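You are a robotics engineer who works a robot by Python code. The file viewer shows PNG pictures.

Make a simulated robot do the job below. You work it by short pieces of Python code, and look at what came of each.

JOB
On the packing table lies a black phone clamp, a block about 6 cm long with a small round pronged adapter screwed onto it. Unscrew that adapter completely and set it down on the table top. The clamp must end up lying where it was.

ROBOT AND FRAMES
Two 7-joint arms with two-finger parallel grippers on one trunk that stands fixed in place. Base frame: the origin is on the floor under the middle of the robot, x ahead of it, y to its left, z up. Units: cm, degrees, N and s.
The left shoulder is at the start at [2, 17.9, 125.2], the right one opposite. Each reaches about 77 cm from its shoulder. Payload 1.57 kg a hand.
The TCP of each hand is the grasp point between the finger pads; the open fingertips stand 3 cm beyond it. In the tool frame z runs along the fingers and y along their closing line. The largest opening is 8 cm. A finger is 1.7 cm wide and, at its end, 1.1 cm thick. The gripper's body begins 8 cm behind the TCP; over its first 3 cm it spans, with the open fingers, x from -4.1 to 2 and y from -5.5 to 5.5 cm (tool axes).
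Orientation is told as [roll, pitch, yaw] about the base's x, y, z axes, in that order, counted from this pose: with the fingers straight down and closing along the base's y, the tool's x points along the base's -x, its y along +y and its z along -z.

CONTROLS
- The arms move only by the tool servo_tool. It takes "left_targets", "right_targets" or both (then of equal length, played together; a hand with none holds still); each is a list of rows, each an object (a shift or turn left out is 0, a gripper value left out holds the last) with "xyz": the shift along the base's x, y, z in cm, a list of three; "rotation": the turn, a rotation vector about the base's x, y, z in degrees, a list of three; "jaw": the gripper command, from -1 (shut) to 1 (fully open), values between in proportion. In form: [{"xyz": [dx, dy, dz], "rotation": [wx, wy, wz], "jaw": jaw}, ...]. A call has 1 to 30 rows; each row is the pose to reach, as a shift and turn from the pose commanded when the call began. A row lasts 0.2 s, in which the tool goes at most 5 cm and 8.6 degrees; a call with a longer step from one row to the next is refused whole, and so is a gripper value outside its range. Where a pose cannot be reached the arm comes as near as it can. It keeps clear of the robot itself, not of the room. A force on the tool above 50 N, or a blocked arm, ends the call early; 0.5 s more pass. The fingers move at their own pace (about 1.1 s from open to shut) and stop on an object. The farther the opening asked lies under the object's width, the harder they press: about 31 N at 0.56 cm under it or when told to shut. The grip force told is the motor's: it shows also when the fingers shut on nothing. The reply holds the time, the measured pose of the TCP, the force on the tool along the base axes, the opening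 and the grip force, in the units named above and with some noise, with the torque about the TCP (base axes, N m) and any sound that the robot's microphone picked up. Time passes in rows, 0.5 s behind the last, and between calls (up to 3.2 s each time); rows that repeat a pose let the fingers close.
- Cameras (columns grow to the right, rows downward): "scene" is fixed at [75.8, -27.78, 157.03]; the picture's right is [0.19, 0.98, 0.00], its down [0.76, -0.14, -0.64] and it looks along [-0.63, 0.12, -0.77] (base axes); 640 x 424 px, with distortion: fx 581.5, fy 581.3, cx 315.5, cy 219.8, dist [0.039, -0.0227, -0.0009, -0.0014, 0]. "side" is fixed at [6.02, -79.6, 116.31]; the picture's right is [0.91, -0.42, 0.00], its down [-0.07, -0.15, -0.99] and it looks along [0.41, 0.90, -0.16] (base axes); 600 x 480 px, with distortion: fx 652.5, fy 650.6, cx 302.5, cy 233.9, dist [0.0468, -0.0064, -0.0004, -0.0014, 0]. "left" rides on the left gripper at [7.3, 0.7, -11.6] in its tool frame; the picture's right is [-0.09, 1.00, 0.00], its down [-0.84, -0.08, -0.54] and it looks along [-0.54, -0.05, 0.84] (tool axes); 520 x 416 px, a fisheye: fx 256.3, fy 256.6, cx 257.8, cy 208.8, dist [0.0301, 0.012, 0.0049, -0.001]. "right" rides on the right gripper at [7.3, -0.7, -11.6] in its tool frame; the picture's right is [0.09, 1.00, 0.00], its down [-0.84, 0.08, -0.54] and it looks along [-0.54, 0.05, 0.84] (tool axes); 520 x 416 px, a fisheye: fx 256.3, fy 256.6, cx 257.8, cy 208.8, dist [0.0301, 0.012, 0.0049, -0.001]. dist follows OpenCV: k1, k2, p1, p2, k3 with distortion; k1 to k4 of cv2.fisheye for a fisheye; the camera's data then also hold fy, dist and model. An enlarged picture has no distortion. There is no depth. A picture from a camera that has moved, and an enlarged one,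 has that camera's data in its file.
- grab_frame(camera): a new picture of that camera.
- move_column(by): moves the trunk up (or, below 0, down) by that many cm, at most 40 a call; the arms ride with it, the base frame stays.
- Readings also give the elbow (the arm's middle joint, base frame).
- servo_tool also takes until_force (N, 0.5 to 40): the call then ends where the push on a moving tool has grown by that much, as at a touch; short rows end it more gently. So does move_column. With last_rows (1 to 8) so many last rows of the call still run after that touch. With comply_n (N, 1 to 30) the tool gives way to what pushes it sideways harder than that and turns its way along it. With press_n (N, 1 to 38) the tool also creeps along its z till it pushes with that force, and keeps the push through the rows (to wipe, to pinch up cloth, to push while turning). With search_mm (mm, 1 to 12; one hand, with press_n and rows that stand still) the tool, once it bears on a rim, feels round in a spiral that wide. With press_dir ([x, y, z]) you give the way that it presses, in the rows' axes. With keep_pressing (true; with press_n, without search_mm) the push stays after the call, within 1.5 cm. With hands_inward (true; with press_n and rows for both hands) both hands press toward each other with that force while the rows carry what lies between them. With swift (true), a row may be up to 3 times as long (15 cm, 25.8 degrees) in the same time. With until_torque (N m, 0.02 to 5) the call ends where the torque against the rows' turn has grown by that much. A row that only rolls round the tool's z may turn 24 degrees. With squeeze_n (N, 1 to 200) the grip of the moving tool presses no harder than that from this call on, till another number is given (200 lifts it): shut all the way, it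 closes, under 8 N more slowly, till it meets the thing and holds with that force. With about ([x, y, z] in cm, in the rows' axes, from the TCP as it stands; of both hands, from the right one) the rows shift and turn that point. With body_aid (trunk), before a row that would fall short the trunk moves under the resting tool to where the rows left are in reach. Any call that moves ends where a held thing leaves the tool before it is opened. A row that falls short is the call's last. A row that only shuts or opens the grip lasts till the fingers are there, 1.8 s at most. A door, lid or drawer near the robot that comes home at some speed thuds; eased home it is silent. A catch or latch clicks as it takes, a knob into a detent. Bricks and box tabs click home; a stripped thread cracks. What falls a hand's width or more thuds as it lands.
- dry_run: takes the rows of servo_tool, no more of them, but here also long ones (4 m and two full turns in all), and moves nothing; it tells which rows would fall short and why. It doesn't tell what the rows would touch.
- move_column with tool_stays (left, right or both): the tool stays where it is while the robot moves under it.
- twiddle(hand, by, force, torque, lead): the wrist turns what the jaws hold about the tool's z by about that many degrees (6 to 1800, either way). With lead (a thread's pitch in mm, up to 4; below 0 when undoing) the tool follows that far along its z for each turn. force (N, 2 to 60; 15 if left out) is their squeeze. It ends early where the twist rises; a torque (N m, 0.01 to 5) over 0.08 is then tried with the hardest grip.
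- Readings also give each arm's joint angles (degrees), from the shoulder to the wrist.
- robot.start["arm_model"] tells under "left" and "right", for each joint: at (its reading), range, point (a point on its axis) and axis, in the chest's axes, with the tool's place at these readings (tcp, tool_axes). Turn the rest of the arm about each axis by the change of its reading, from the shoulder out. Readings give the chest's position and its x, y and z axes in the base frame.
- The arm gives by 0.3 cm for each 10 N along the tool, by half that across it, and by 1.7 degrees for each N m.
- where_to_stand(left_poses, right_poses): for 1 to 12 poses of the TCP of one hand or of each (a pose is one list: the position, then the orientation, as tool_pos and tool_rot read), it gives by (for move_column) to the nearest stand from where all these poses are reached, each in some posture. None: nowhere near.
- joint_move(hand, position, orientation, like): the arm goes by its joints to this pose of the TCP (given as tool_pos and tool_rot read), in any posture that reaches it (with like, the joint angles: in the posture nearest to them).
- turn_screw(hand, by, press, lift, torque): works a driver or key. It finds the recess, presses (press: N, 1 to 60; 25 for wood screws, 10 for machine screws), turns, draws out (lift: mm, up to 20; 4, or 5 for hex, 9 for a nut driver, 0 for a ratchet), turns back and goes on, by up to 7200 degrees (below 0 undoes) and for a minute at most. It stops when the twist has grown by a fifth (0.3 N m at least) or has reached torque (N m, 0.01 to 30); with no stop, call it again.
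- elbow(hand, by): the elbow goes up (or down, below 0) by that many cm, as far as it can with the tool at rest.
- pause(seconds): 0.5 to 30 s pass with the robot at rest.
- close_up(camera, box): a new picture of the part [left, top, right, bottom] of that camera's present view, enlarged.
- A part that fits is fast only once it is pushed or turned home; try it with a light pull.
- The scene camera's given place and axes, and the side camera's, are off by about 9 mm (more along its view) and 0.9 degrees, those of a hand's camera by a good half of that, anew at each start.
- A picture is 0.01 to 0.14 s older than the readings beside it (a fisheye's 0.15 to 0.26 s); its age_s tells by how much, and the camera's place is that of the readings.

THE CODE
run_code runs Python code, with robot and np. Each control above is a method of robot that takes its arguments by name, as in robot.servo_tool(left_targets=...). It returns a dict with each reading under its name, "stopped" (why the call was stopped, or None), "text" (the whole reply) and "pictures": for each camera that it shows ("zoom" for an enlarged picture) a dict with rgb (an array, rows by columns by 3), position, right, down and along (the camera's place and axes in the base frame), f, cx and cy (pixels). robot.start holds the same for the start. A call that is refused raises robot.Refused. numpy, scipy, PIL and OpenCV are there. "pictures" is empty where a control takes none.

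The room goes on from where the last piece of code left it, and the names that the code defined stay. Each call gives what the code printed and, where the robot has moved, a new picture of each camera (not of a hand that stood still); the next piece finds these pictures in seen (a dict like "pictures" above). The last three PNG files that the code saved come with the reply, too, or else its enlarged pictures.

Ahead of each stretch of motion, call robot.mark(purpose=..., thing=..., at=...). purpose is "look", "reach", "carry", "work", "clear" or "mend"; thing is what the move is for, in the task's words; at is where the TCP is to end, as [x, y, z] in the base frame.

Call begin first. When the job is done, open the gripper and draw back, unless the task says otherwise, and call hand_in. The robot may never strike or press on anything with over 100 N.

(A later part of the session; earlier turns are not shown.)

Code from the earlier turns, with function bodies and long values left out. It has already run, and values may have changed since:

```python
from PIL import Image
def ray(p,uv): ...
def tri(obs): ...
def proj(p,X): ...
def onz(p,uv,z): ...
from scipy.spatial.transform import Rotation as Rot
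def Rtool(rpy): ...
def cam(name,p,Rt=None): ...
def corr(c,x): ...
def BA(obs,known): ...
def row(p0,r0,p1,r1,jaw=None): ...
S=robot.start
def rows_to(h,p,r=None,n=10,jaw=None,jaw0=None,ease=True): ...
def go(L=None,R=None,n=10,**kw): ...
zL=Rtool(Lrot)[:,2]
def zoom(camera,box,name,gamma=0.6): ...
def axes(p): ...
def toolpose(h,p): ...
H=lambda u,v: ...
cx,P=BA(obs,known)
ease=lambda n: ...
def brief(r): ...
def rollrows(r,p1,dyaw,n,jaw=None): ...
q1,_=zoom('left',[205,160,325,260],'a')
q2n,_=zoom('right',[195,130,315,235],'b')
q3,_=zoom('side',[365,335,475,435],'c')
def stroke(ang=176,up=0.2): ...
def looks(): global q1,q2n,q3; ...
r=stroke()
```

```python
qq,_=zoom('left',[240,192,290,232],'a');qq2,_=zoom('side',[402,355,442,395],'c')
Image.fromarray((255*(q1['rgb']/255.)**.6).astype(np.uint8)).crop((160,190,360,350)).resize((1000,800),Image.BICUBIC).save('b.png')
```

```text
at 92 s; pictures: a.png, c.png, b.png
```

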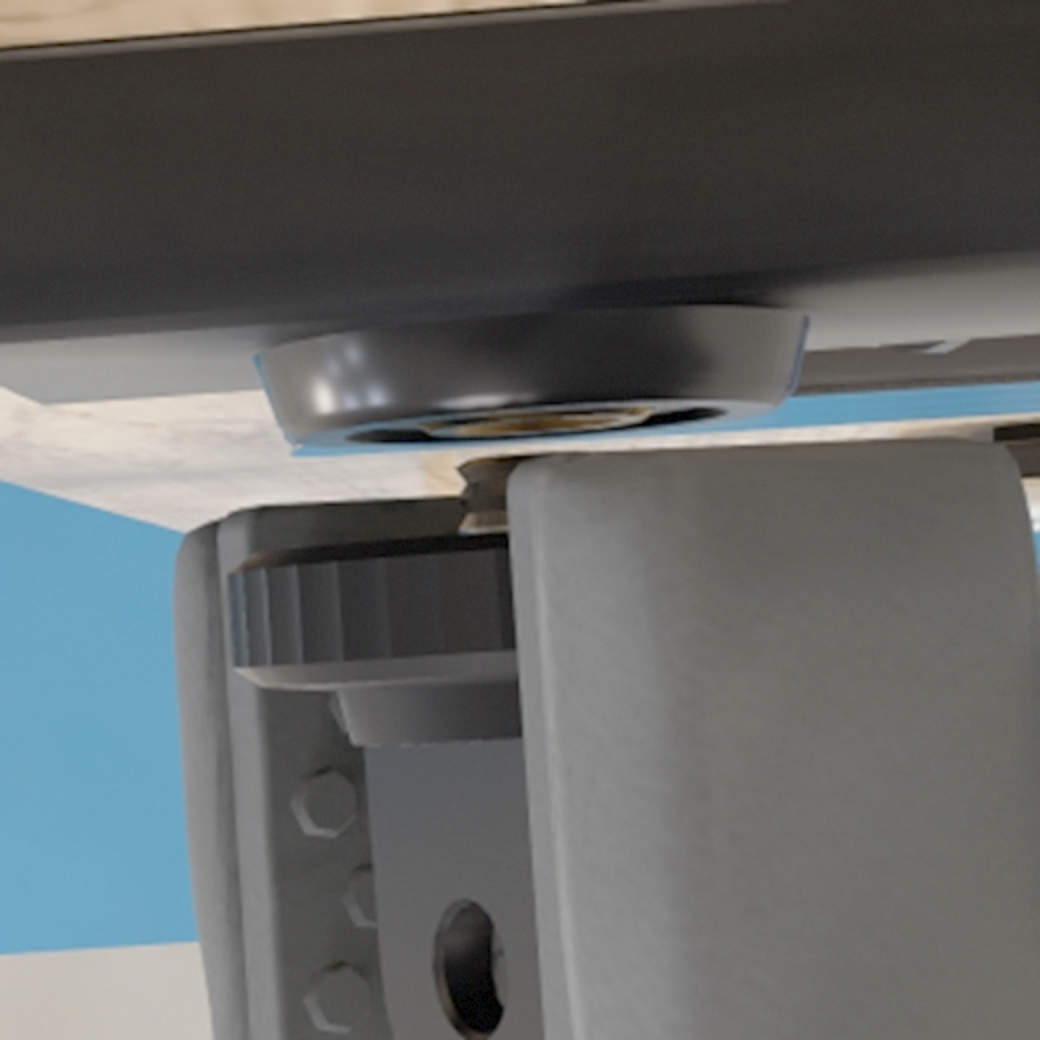

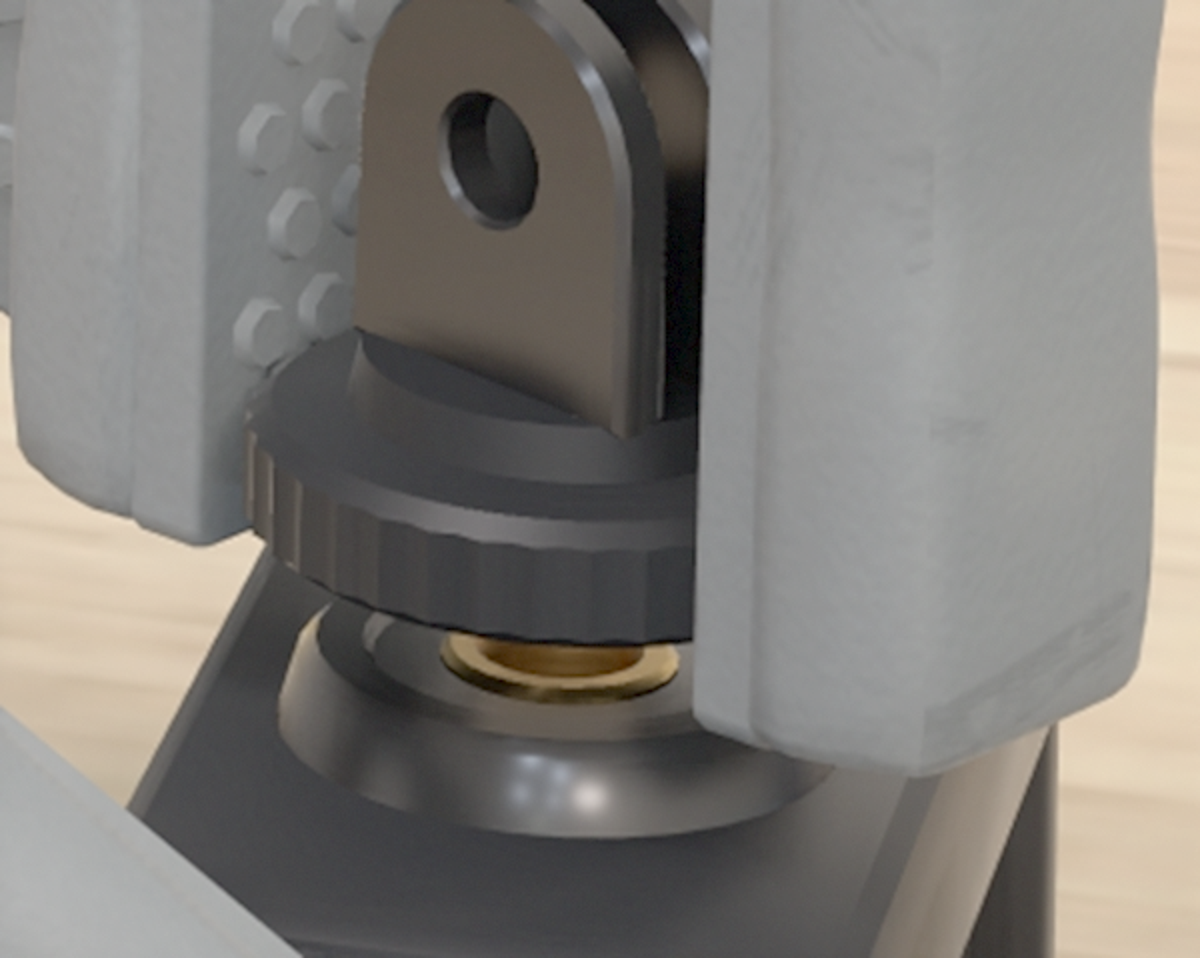

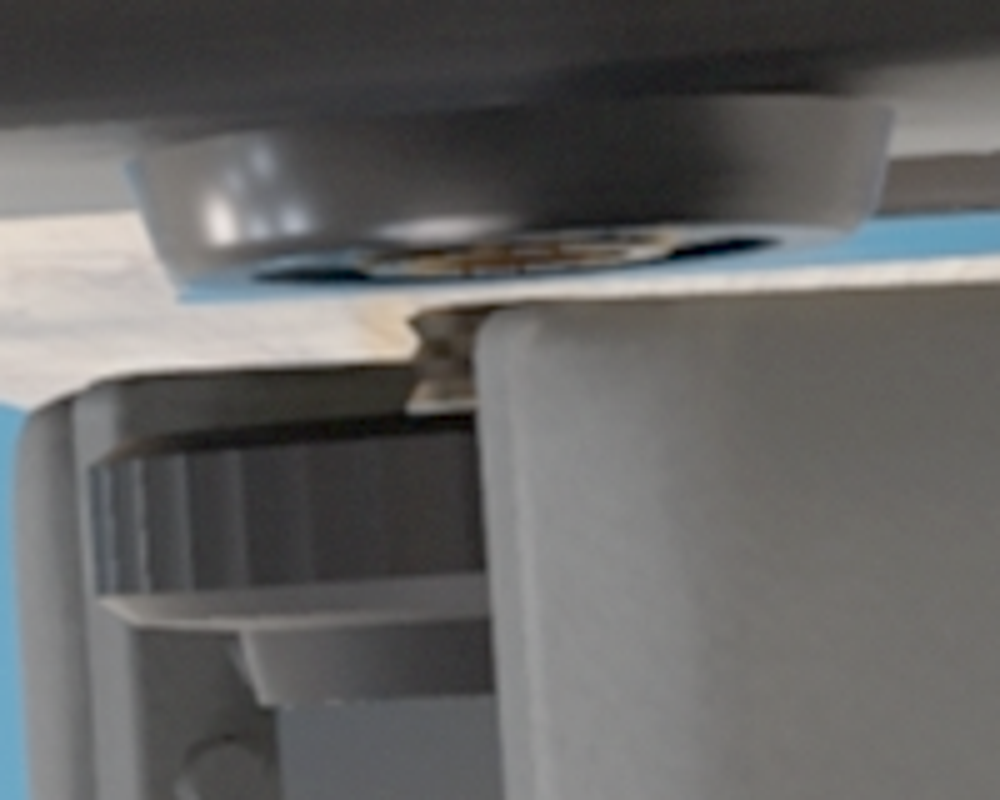

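```python
import cv2
pr=seen['right']
for uv in [(365,200),(405,140),(445,62)]:
    K=np.array([[pr['f'],0,pr['cx']],[0,pr['fy'],pr['cy']],[0,0,1]])
    n=cv2.fisheye.undistortPoints(np.array([[uv]],float),K,np.array(pr['dist']))[0,0]
    v=pr['along']+n[0]*pr['right']+n[1]*pr['down'];print('part',(pr['position']+v*(88.3-pr['position'][2])/v[2]).round(1))
p0=np.array(r['right_tool_pos']);p1=np.array([52,-23,91.5])
c1=p0+[0,0,4];c2=p1+[0,0,7]
rows=[]
for s in ease(12):
    p=(1-s)**3*p0+3*(1-s)**2*s*c1+3*(1-s)*s*s*c2+s**3*p1
    rows.append(dict(xyz=[float(v) for v in p-p0],rotation=[0,0,float(-15*(3*s*s-2*s**3))]))
dr=robot.dry_run(right_targets=rows);print(dr['text'])
if 'every row is in reach' in dr['text']:
    robot.mark(purpose="carry",thing="round pronged adapter",at=[52,-23,90.85])
    r=robot.servo_tool(right_targets=rows);brief(r)
    if not r['stopped']:
        r=robot.servo_tool(right_targets=[dict(xyz=[0,0,-.11*i]) for i in range(1,12)],until_force=2.5);brief(r)
    q2n,_=zoom('right',[195,130,315,235],'b')
    u=proj(S['pictures']['side'],[52,-23,89]);q3,_=zoom('side',[int(u[0]-45),int(u[1]-45),int(u[0]+45),int(u[1]+35)],'c')
    q1,_=zoom('left',[320,120,440,240],'a')
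```

```text
part [ 43.  -37.8  88.3]
part [ 49.  -37.9  88.3]
part [ 55.9 -37.6  88.3]
right hand would fall short: row 7, 8, 9, 10, 11, 12 (row 7: joint 1, 2 at its end (1 is at the shoulder); short by 1.9 cm and 2.0 degrees; another posture of the arm reaches the last pose; with body_aid the robot looks for a place from which the rows are in reach)
at 92 s; pictures: scene, side
```

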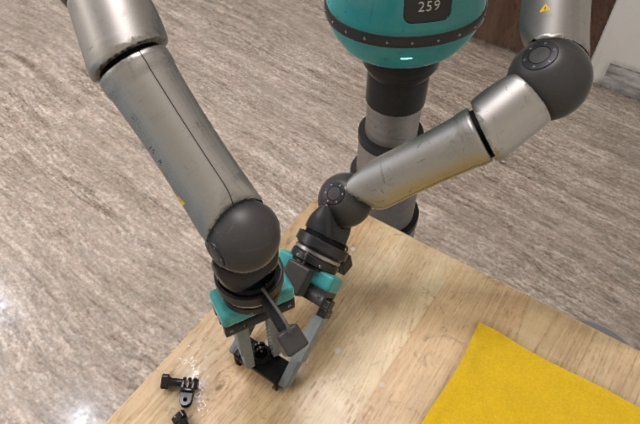

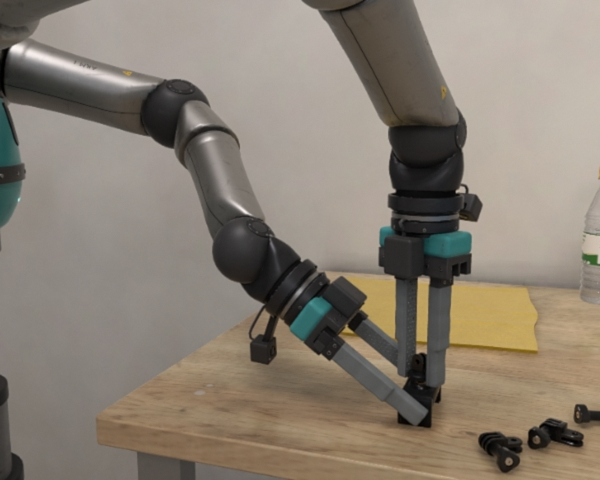

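```python
def carry(p1,dy,n=11):
    p1=np.array(p1,float);c1=p0+[0,0,3];c2=p1+[0,0,6];rows=[]
    for s in ease(n):
        p=(1-s)**3*p0+3*(1-s)**2*s*c1+3*(1-s)*s*s*c2+s**3*p1
        rows.append(dict(xyz=[float(v) for v in p-p0],rotation=[0,0,float(dy*(3*s*s-2*s**3))]))
    return rows
print(r['right_joint angles'])
for xy in [(50,-29),(49,-30),(48,-31),(47,-32),(36,-34)]:
    rows=carry([*xy,91.5],-15);last=dict(rows[-1]);last['xyz']=list(np.array(last['xyz'])+[0,0,-1.])
    print(xy,robot.dry_run(right_targets=rows+[last])['text'])
ps=corr(cam('scene',S['pictures']['scene']),cx['scene'])
for uv in[(322,193),(106,424),(640,346),(197,382),(186,403),(188,420)]:print(onz(ps,uv,87.75).round(1))
```

```text
[-67.1, 134.1, 34.0, 92.2, 108.6, -51.8, -165.6]
(50, -29) right hand would fall short: row 7, 8, 9, 10, 11, 12 (row 7: joint 1, 2, 7 at its end (1 is at the shoulder); short by 1.1 cm and 2.0 degrees; another posture of the arm reaches the last pose; with body_aid the robot looks for a place from which the rows are in reach)
(49, -30) right hand would fall short: row 7, 8, 9, 10, 11, 12 (row 7: joint 1, 2, 7 at its end (1 is at the shoulder); short by 0.4 cm and 1.0 degrees; another posture of the arm reaches the last pose; with body_aid the robot looks for a place from which the rows are in reach)
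(48, -31) right hand would fall short: row 8, 9, 10, 11, 12 (row 8: joint 1, 2, 7 at its end (1 is at the shoulder); short by 0.9 cm and 1.0 degrees; another posture of the arm reaches the last pose; with body_aid the robot looks for a place from which the rows are in reach)
(47, -32) right hand would fall short: row 9, 10, 11, 12 (row 9: joint 1, 2, 7 at its end (1 is at the shoulder); short by 1.5 cm and 1.0 degrees; another posture of the arm reaches the last pose; with body_aid the robot looks for a place from which the rows are in reach)
(36, -34) every row is in reach
[ 13.4 -15.2  87.8]
[ 46.2 -48.   87.8]
[48.2 21.1 87.8]
[ 42.7 -36.9  87.8]
[ 45.3 -38.4  87.8]
[ 47.5 -38.3  87.8]
at 92 s; pictures: scene, side
```

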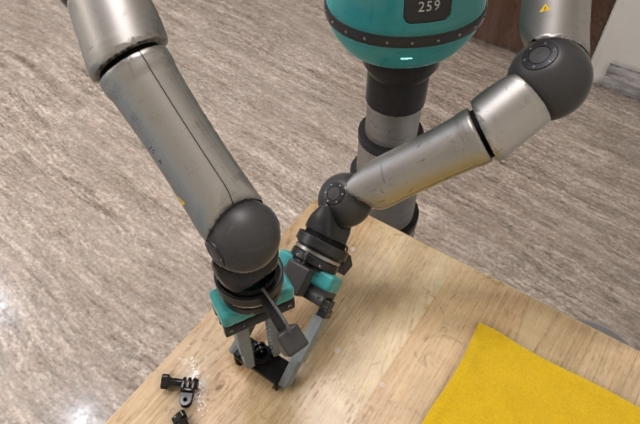

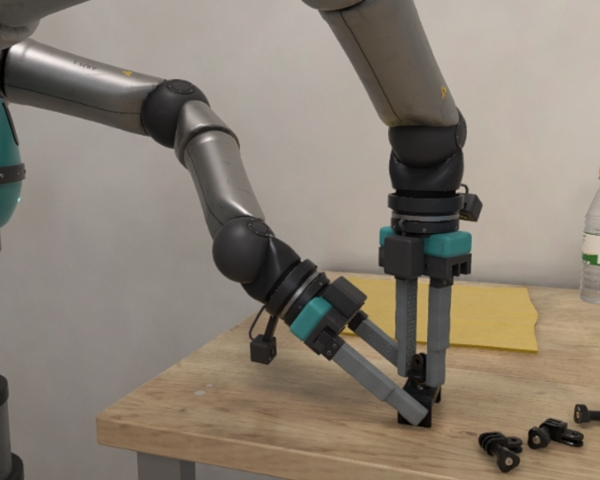

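```python
for dy in(-70,-110):
  for xy in [(49,-30),(48,-31),(47,-32)]:
    rows=carry([*xy,91.5],dy);last=dict(rows[-1]);last['xyz']=list(np.array(last['xyz'])+[0,0,-1.])
    print(dy,xy,robot.dry_run(right_targets=rows+[last])['text'])
for xy in [(37,-23),(38,-21),(36,-21)]:
    rows=carry([*xy,91.5],-15);last=dict(rows[-1]);last['xyz']=list(np.array(last['xyz'])+[0,0,-1.])
    Lr=[dict(xyz=list(-zL*5))]+[dict(xyz=[-5,18,10])]*(len(rows)+2)
    print(xy,robot.dry_run(left_targets=Lr,right_targets=[dict(xyz=[0,0,0])]*2+rows+[last])['text'])
```

```text
-70 (49, -30) right hand would fall short: row 7, 8, 9, 10, 11, 12 (row 7: joint 1, 2 at its end (1 is at the shoulder); short by 0.3 cm and 2.0 degrees; another posture of the arm reaches the last pose; with body_aid the robot looks for a place from which the rows are in reach)
-70 (48, -31) right hand would fall short: row 8, 9, 10, 11, 12 (row 8: joint 1, 2 at its end (1 is at the shoulder); short by 0.9 cm and 4.0 degrees; another posture of the arm reaches the last pose; with body_aid the robot looks for a place from which the rows are in reach)
-70 (47, -32) right hand would fall short: row 9, 10, 11, 12 (row 9: joint 1, 2 at its end (1 is at the shoulder); short by 1.3 cm and 4.0 degrees; another posture of the arm reaches the last pose; with body_aid the robot looks for a place from which the rows are in reach)
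-110 (49, -30) right hand would fall short: row 8, 9, 10, 11, 12 (row 8: joint 1, 2 at its end (1 is at the shoulder); short by 1.7 cm and 14.0 degrees; another posture of the arm reaches the last pose; with body_aid the robot looks for a place from which the rows are in reach)
-110 (48, -31) right hand would fall short: row 8, 9, 10, 11, 12 (row 8: joint 1, 2 at its end (1 is at the shoulder); short by 0.9 cm and 7.0 degrees; another posture of the arm reaches the last pose; with body_aid the robot looks for a place from which the rows are in reach)
-110 (47, -32) right hand would fall short: row 9, 10, 11, 12 (row 9: joint 1, 2 at its end (1 is at the shoulder); short by 1.3 cm and 6.0 degrees; another posture of the arm reaches the last pose; with body_aid the robot looks for a place from which the rows are in reach)
(37, -23) left hand would fall short: row 2, 3, 4, 5, 6, 7, 8, 9, 10, 11 (row 2: joint 5 at its end (1 is at the shoulder); short by 16.0 cm and 0.0 degrees; another posture of the arm reaches the last pose; with body_aid the robot looks for a place from which the rows are in reach)
(38, -21) left hand would fall short: row 2, 3, 4, 5, 6, 7, 8, 9, 10, 11 (row 2: joint 5 at its end (1 is at the shoulder); short by 16.0 cm and 0.0 degrees; another posture of the arm reaches the last pose; with body_aid the robot looks for a place from which the rows are in reach)
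(36, -21) left hand would fall short: row 2, 3, 4, 5, 6, 7, 8, 9, 10, 11 (row 2: joint 5 at its end (1 is at the shoulder); short by 16.0 cm and 0.0 degrees; another posture of the arm reaches the last pose; with body_aid the robot looks for a place from which the rows are in reach)
at 92 s; pictures: scene, side
```

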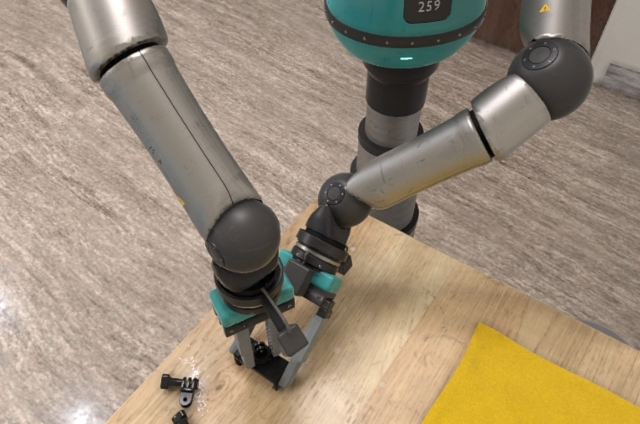

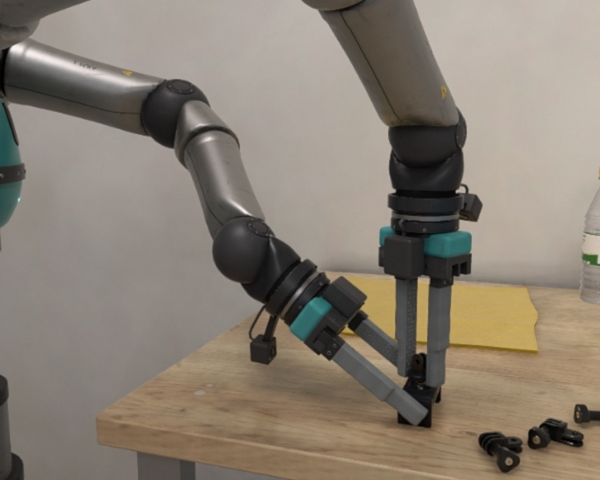

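```python
def bez(a,b,c,d,s):return (1-s)**3*a+3*(1-s)**2*s*b+3*(1-s)*s*s*c+s**3*d
l0=np.array(r['left_tool_pos']);le0=np.array(r['left_tool_rot']);l1=np.array([40,-5,114.]);le1=np.array([0,-10,-10.])
p1=np.array([36,-23.5,91.5])
Lrows=[dict(xyz=[0,0,.12],rotation=[0,0,0],jaw=1.) for i in range(3)]
for s in ease(13):
    k=np.clip((s-.12)/.88,0,1)
    Lrows.append(row(l0,le0,bez(l0+[0,0,.12],l0-zL*11,l1+[-2,-6,-7],l1,s),le0+(le1-le0)*k,1))
Rrows=[]
for s in ease(22)**1.7:
    p=bez(p0,p0+[0,0,7],p1+[0,0,7],p1,s)
    Rrows.append(dict(xyz=[float(v) for v in p-p0],rotation=[0,0,float(-15*(3*s*s-2*s**3))]))
Lrows+=[Lrows[-1]]*(len(Rrows)-len(Lrows))
def balls(p,Rt,g):
    b=[([0,sy*(g/2+.7),z],1.1) for sy in(-1,1) for z in np.arange(-8,3,1.)]+[([0,y,-10],2.8) for y in(-3.5,0,3.5)]+[([-2.8,0,-9.7],2.3),([8.3,0,-12.8],2.2),([0,0,-14],4),([0,0,-21],4.2)]
    return np.array([p+Rt@np.array(x) for x,_ in b]),np.array([x for _,x in b])
o=[]
for a_,b_ in zip(Lrows,Rrows):
    A,ra=balls(l0+a_['xyz'],Rot.from_rotvec(a_['rotation'],degrees=True).as_matrix()@Rtool(le0),8)
    B,rb=balls(p0+b_['xyz'],Rot.from_rotvec(b_['rotation'],degrees=True).as_matrix()@Rtool(r['right_tool_rot']),2.4)
    o.append((np.linalg.norm(A[:,None]-B,axis=2)-ra[:,None]-rb).min())
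    print(np.round(a_['xyz'],1),np.round(b_['xyz'],1),round(o[-1],1))
print(robot.dry_run(left_targets=Lrows,right_targets=Rrows)['text'])
```

```text
[0.  0.  0.1] [-0.  0.  0.] 1.7
[0.  0.  0.1] [-0.  0.  0.] 1.7
[0.  0.  0.1] [-0.   0.   0.1] 1.7
[-0.3  0.3  0.4] [-0.   0.   0.3] 1.8
[-1.   1.1  1.2] [-0.   0.   0.6] 1.9
[-2.   2.5  2.7] [-0.  0.  1.] 2.3
[-2.9  4.5  4.6] [-0.1  0.1  1.5] 3.1
[-3.5  7.   7.1] [-0.3  0.2  2.2] 3.4
[-3.8  9.8  9.9] [-0.5  0.4  2.8] 4.4
[-3.7 12.8 12.8] [-0.9  0.7  3.4] 4.6
[-3.2 15.6 15.7] [-1.4  1.1  3.8] 4.8
[-2.7 18.  18.2] [-2.1  1.6  4. ] 5.6
[-2.1 19.9 20.3] [-2.9  2.2  3.9] 6.8
[-1.7 21.3 21.9] [-3.7  2.8  3.5] 7.9
[-1.4 22.1 22.8] [-4.5  3.4  2.8] 8.6
[-1.3 22.4 23.1] [-5.2  4.   1.9] 9.0
[-1.3 22.4 23.1] [-5.7  4.4  0.8] 9.3
[-1.3 22.4 23.1] [-6.1  4.6 -0.3] 9.2
[-1.3 22.4 23.1] [-6.3  4.8 -1.3] 9.0
[-1.3 22.4 23.1] [-6.4  4.8 -2.1] 9.0
[-1.3 22.4 23.1] [-6.4  4.9 -2.7] 9.0
[-1.3 22.4 23.1] [-6.4  4.9 -2.8] 9.0
every row is in reach
at 92 s; pictures: scene, side
```

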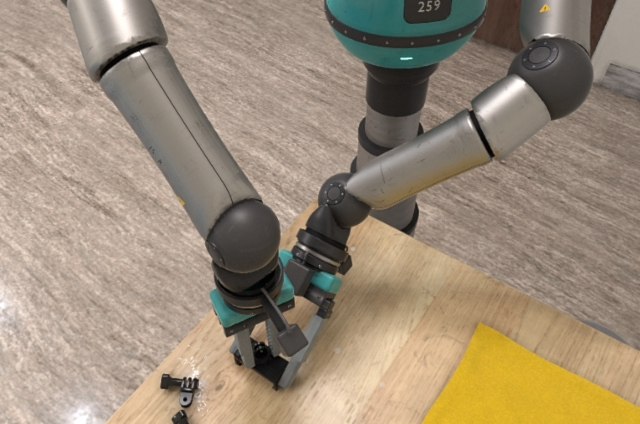

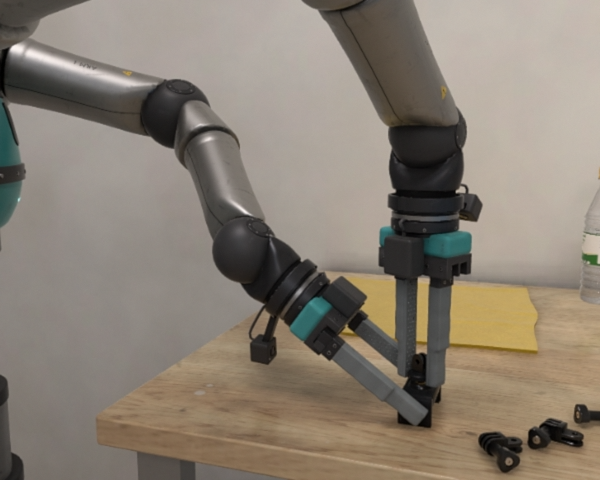

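```python
L2=[dict(xyz=[0,0,.1],rotation=[0,0,0])]+[Lrows[0]]+Lrows
R2=[dict(xyz=[0,0,0],rotation=[0,0,0]) for i in range(2)]+[dict(xyz=list(x['xyz']),rotation=x['rotation']) for x in Rrows]
for i in range(13):R2[i]['xyz'][2]=max(R2[i]['xyz'][2],.3*(i+1))
robot.mark(purpose="carry",thing="round pronged adapter",at=[36,-23.5,90.85])
r=robot.servo_tool(left_targets=L2,right_targets=R2);brief(r)
if not r['stopped'] and abs(r['right_tool_pos'][2]-91.5)<.4:
    r=robot.servo_tool(right_targets=[dict(xyz=[0,0,-.11*i]) for i in range(1,12)],until_force=2.5);brief(r)
q2n,_=zoom('right',[195,130,315,235],'b')
u=proj(S['pictures']['side'],[36,-23.5,89]);sbox=[int(u[0]-55),int(u[1]-45),int(u[0]+45),int(u[1]+35)];q3,_=zoom('side',sbox,'c')
```

```text
t 96.7 stopped None
  left [39.93, -5.08, 113.77] [0.0, -9.8, -9.8] F [0.6, -0.6, -0.1] None T [-0.01, -0.01, -0.01] gap 8.04 0.0 q7 -109.2
  right [36.08, -23.49, 91.62] [-0.1, -0.2, -177.8] F [-0.1, 0.0, -0.1] None T [0.0, 0.03, 0.03] gap 2.38 18.1 q7 -128.6
t 98.4 stopped stopped in row 6 (right hand): the force on the tool changed by as much as was asked; the commanded pose now lies on the row's line, as far along as the tool got
  left [39.93, -5.07, 113.77] [0.0, -9.8, -9.8] F [0.4, -0.7, -0.3] None T [-0.01, -0.01, -0.04] gap 8.04 0.1 q7 -109.2
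  right [36.05, -23.58, 91.04] [-0.1, -0.2, -177.8] F [-0.5, 0.0, 0.0] None T [-0.02, -0.01, 0.04] gap 2.38 18.2 q7 -128.3
at 98 s; pictures: scene, right, left, side, b.png, c.png
```

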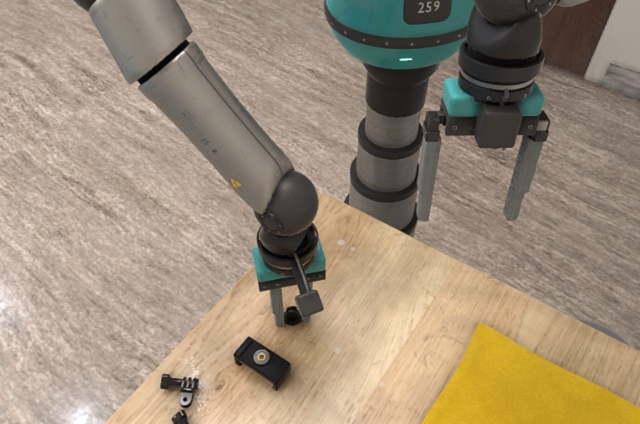

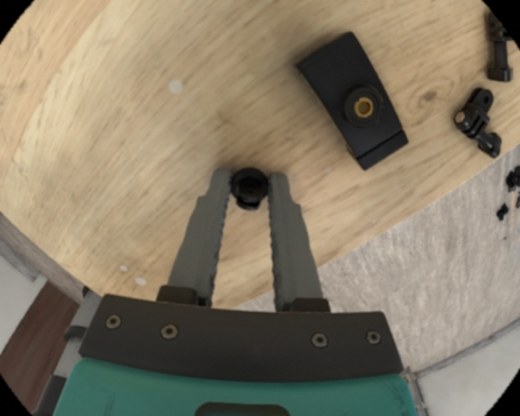

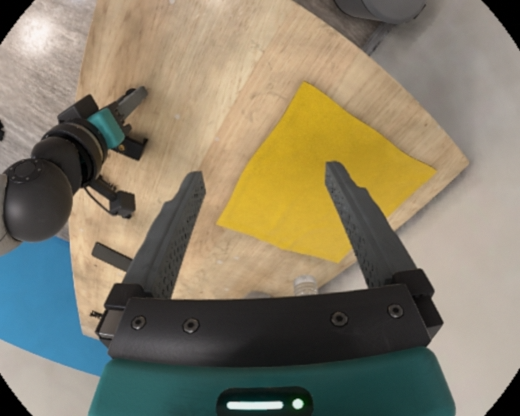

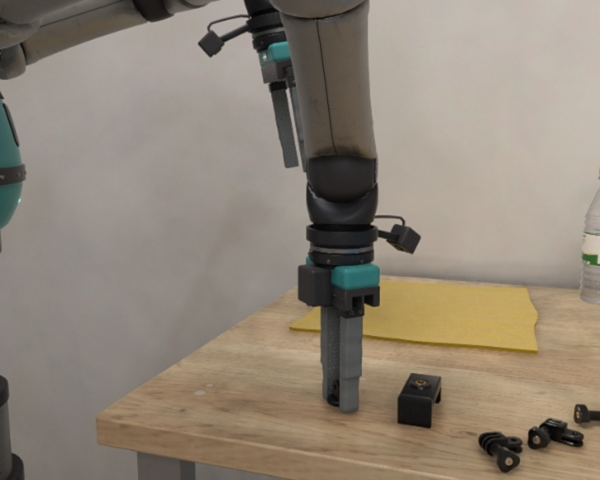

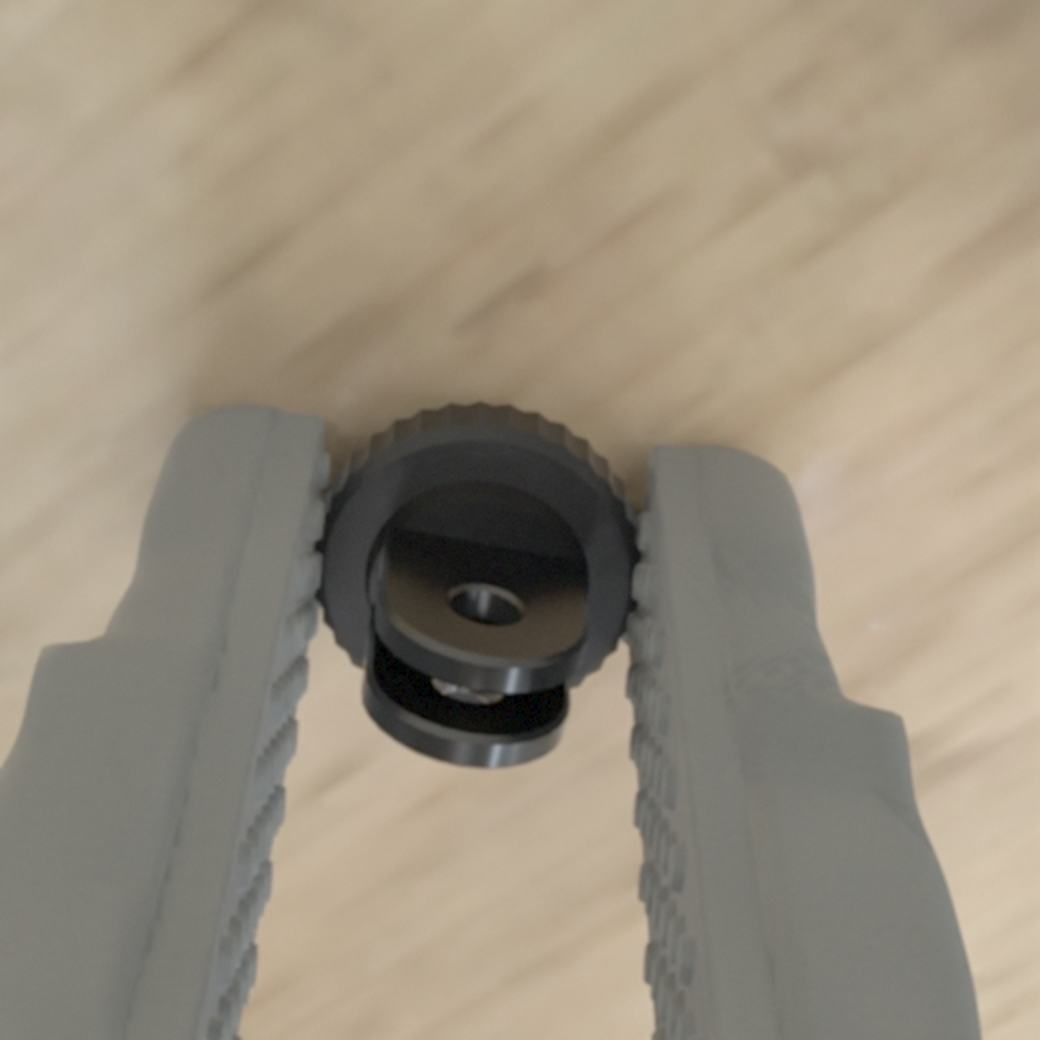

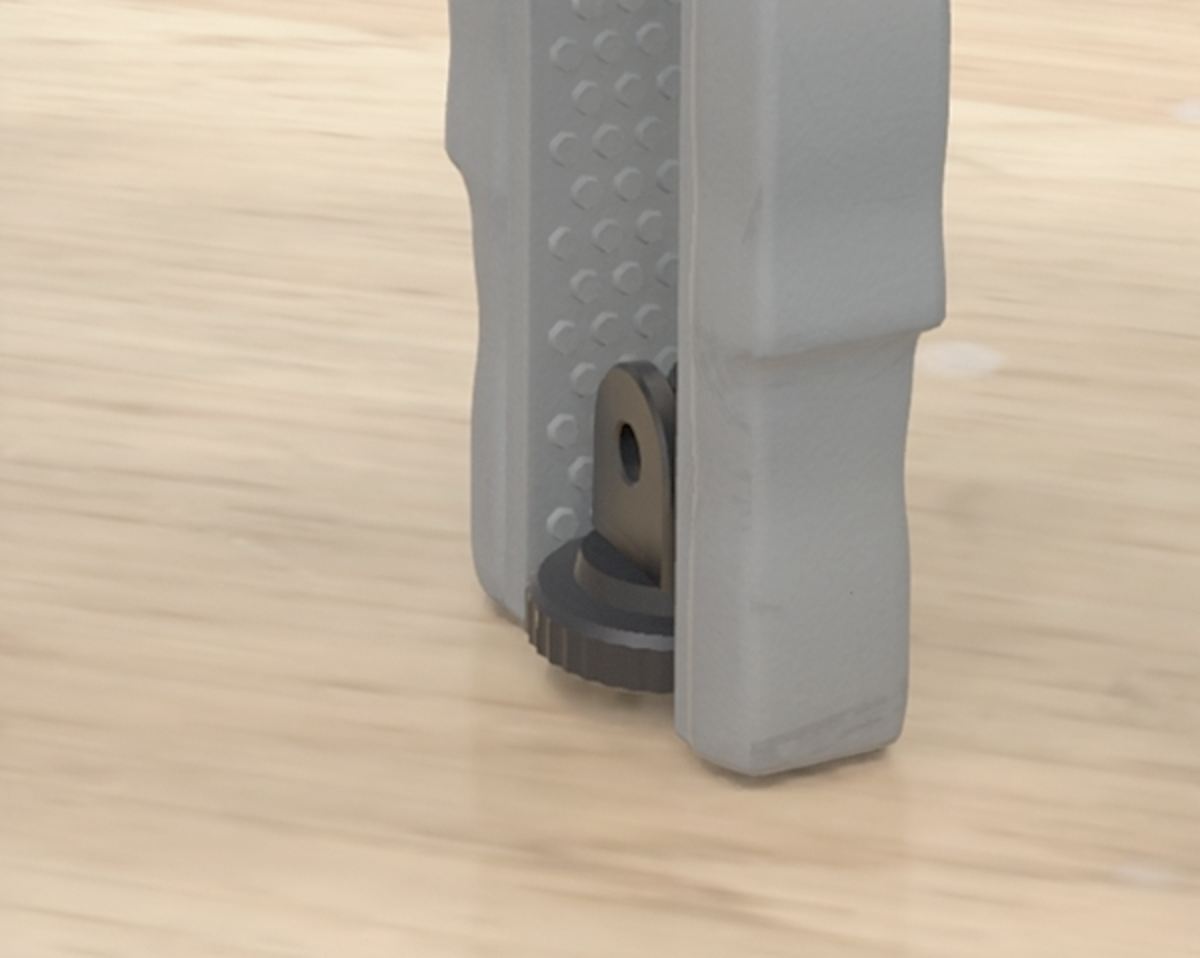

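```python
rows=[dict(xyz=[0,0,0],jaw=j) for j in(-.3,-.1,.15)]
for s in ease(10):
    rows.append(dict(xyz=[float(-3*s**3),float(-6*s**3),float(17*s)],rotation=[0,0,0],jaw=.6))
dr=robot.dry_run(right_targets=rows);print(dr['text'])
if 'every row is in reach' in dr['text']:
    robot.mark(purpose="clear",thing="round pronged adapter",at=[33,-29.5,108])
    r=robot.servo_tool(right_targets=rows);brief(r)
    q3,_=zoom('side',[305,345,465,435],'c')
    f1,_=zoom('scene',[223,297,323,397],'a')
    for k in'ABCD':print(k,(proj(corr(cam('scene',f1),cx['scene']),P[k])*2).round())
```

```text
every row is in reach
t 102.1 stopped None
  left [39.93, -5.06, 113.77] [0.0, -9.8, -9.8] F [1.0, 0.1, -0.1] None T [-0.03, 0.0, 0.02] gap 8.04 0.0 q7 -109.2
  right [32.99, -29.64, 108.14] [-0.1, -0.2, -177.8] F [-0.1, 0.7, 0.9] None T [0.05, 0.02, 0.02] gap 6.36 0.1 q7 -145.0
A [448. 330.]
B [318. 479.]
C [793. 559.]
D [669. 714.]
at 102 s; pictures: scene, right, side, c.png, a.png
```

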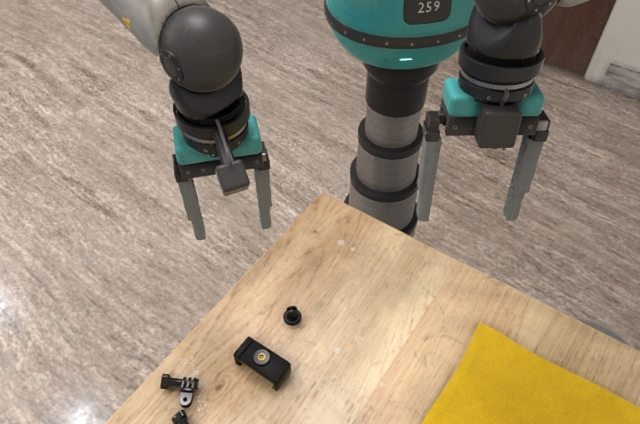

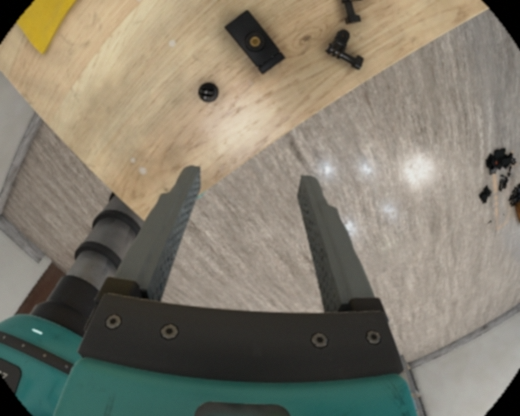

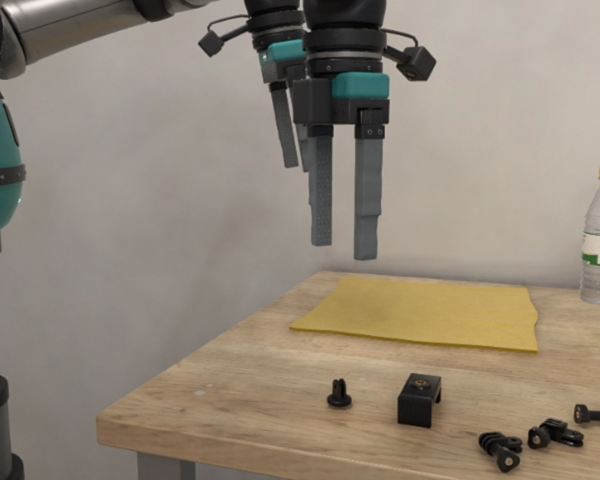

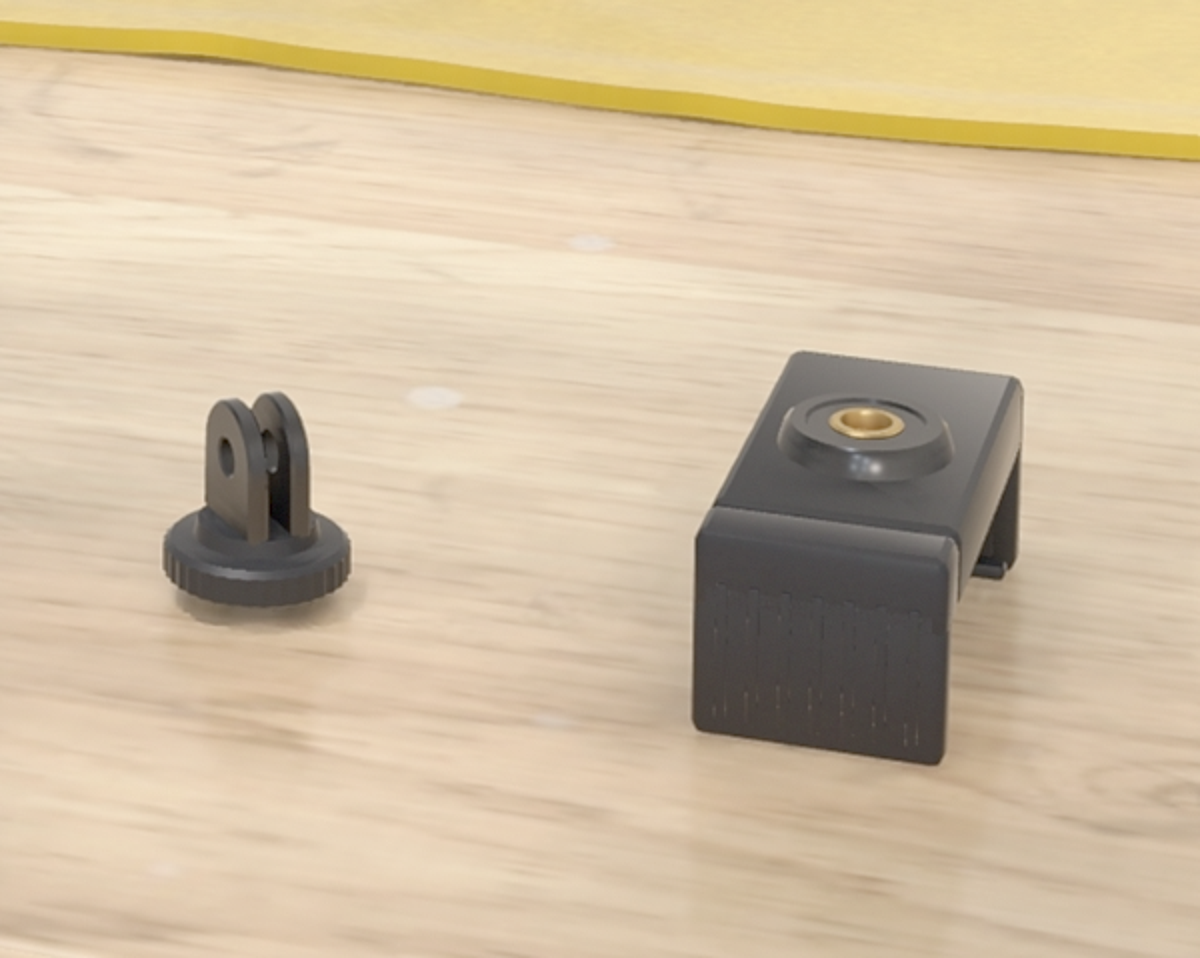

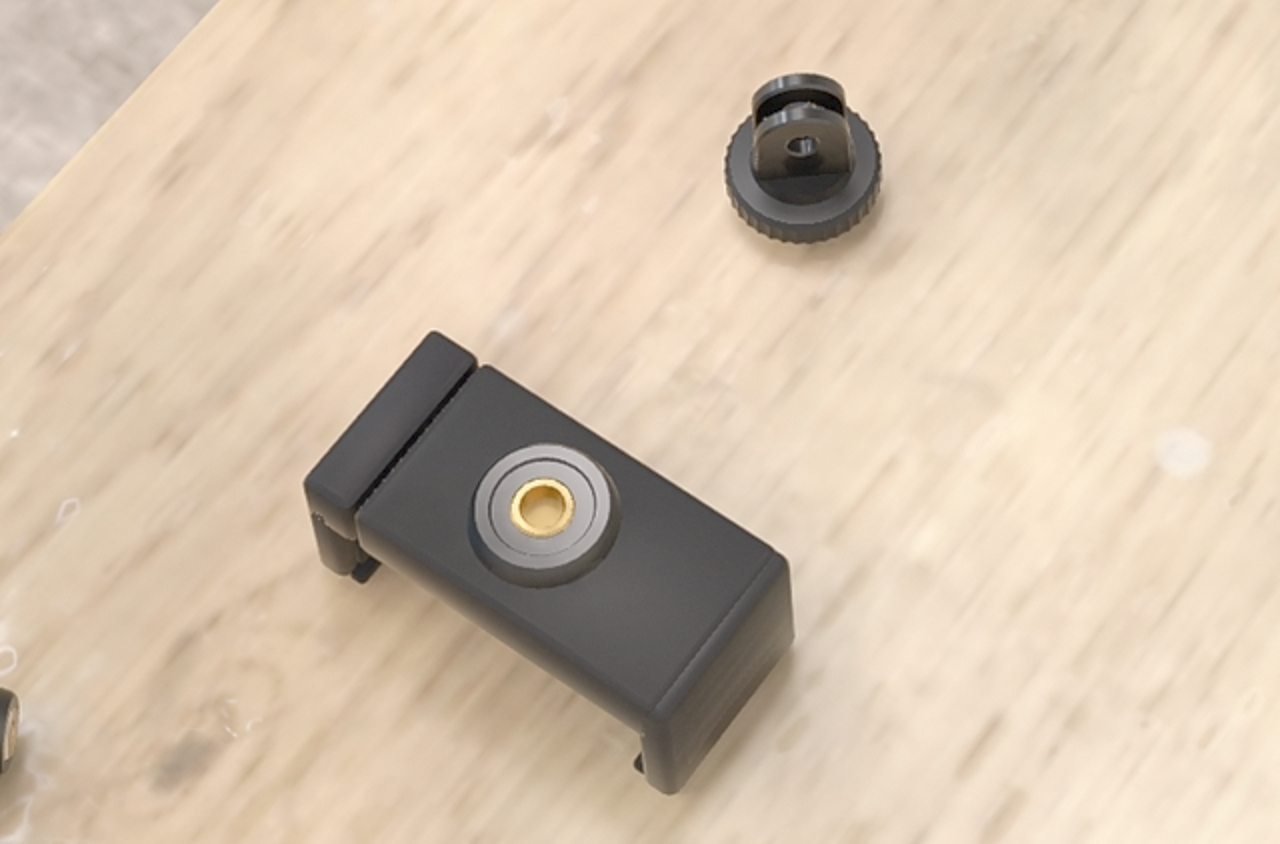

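Request:
hand_in()

```text
Handed in.
```

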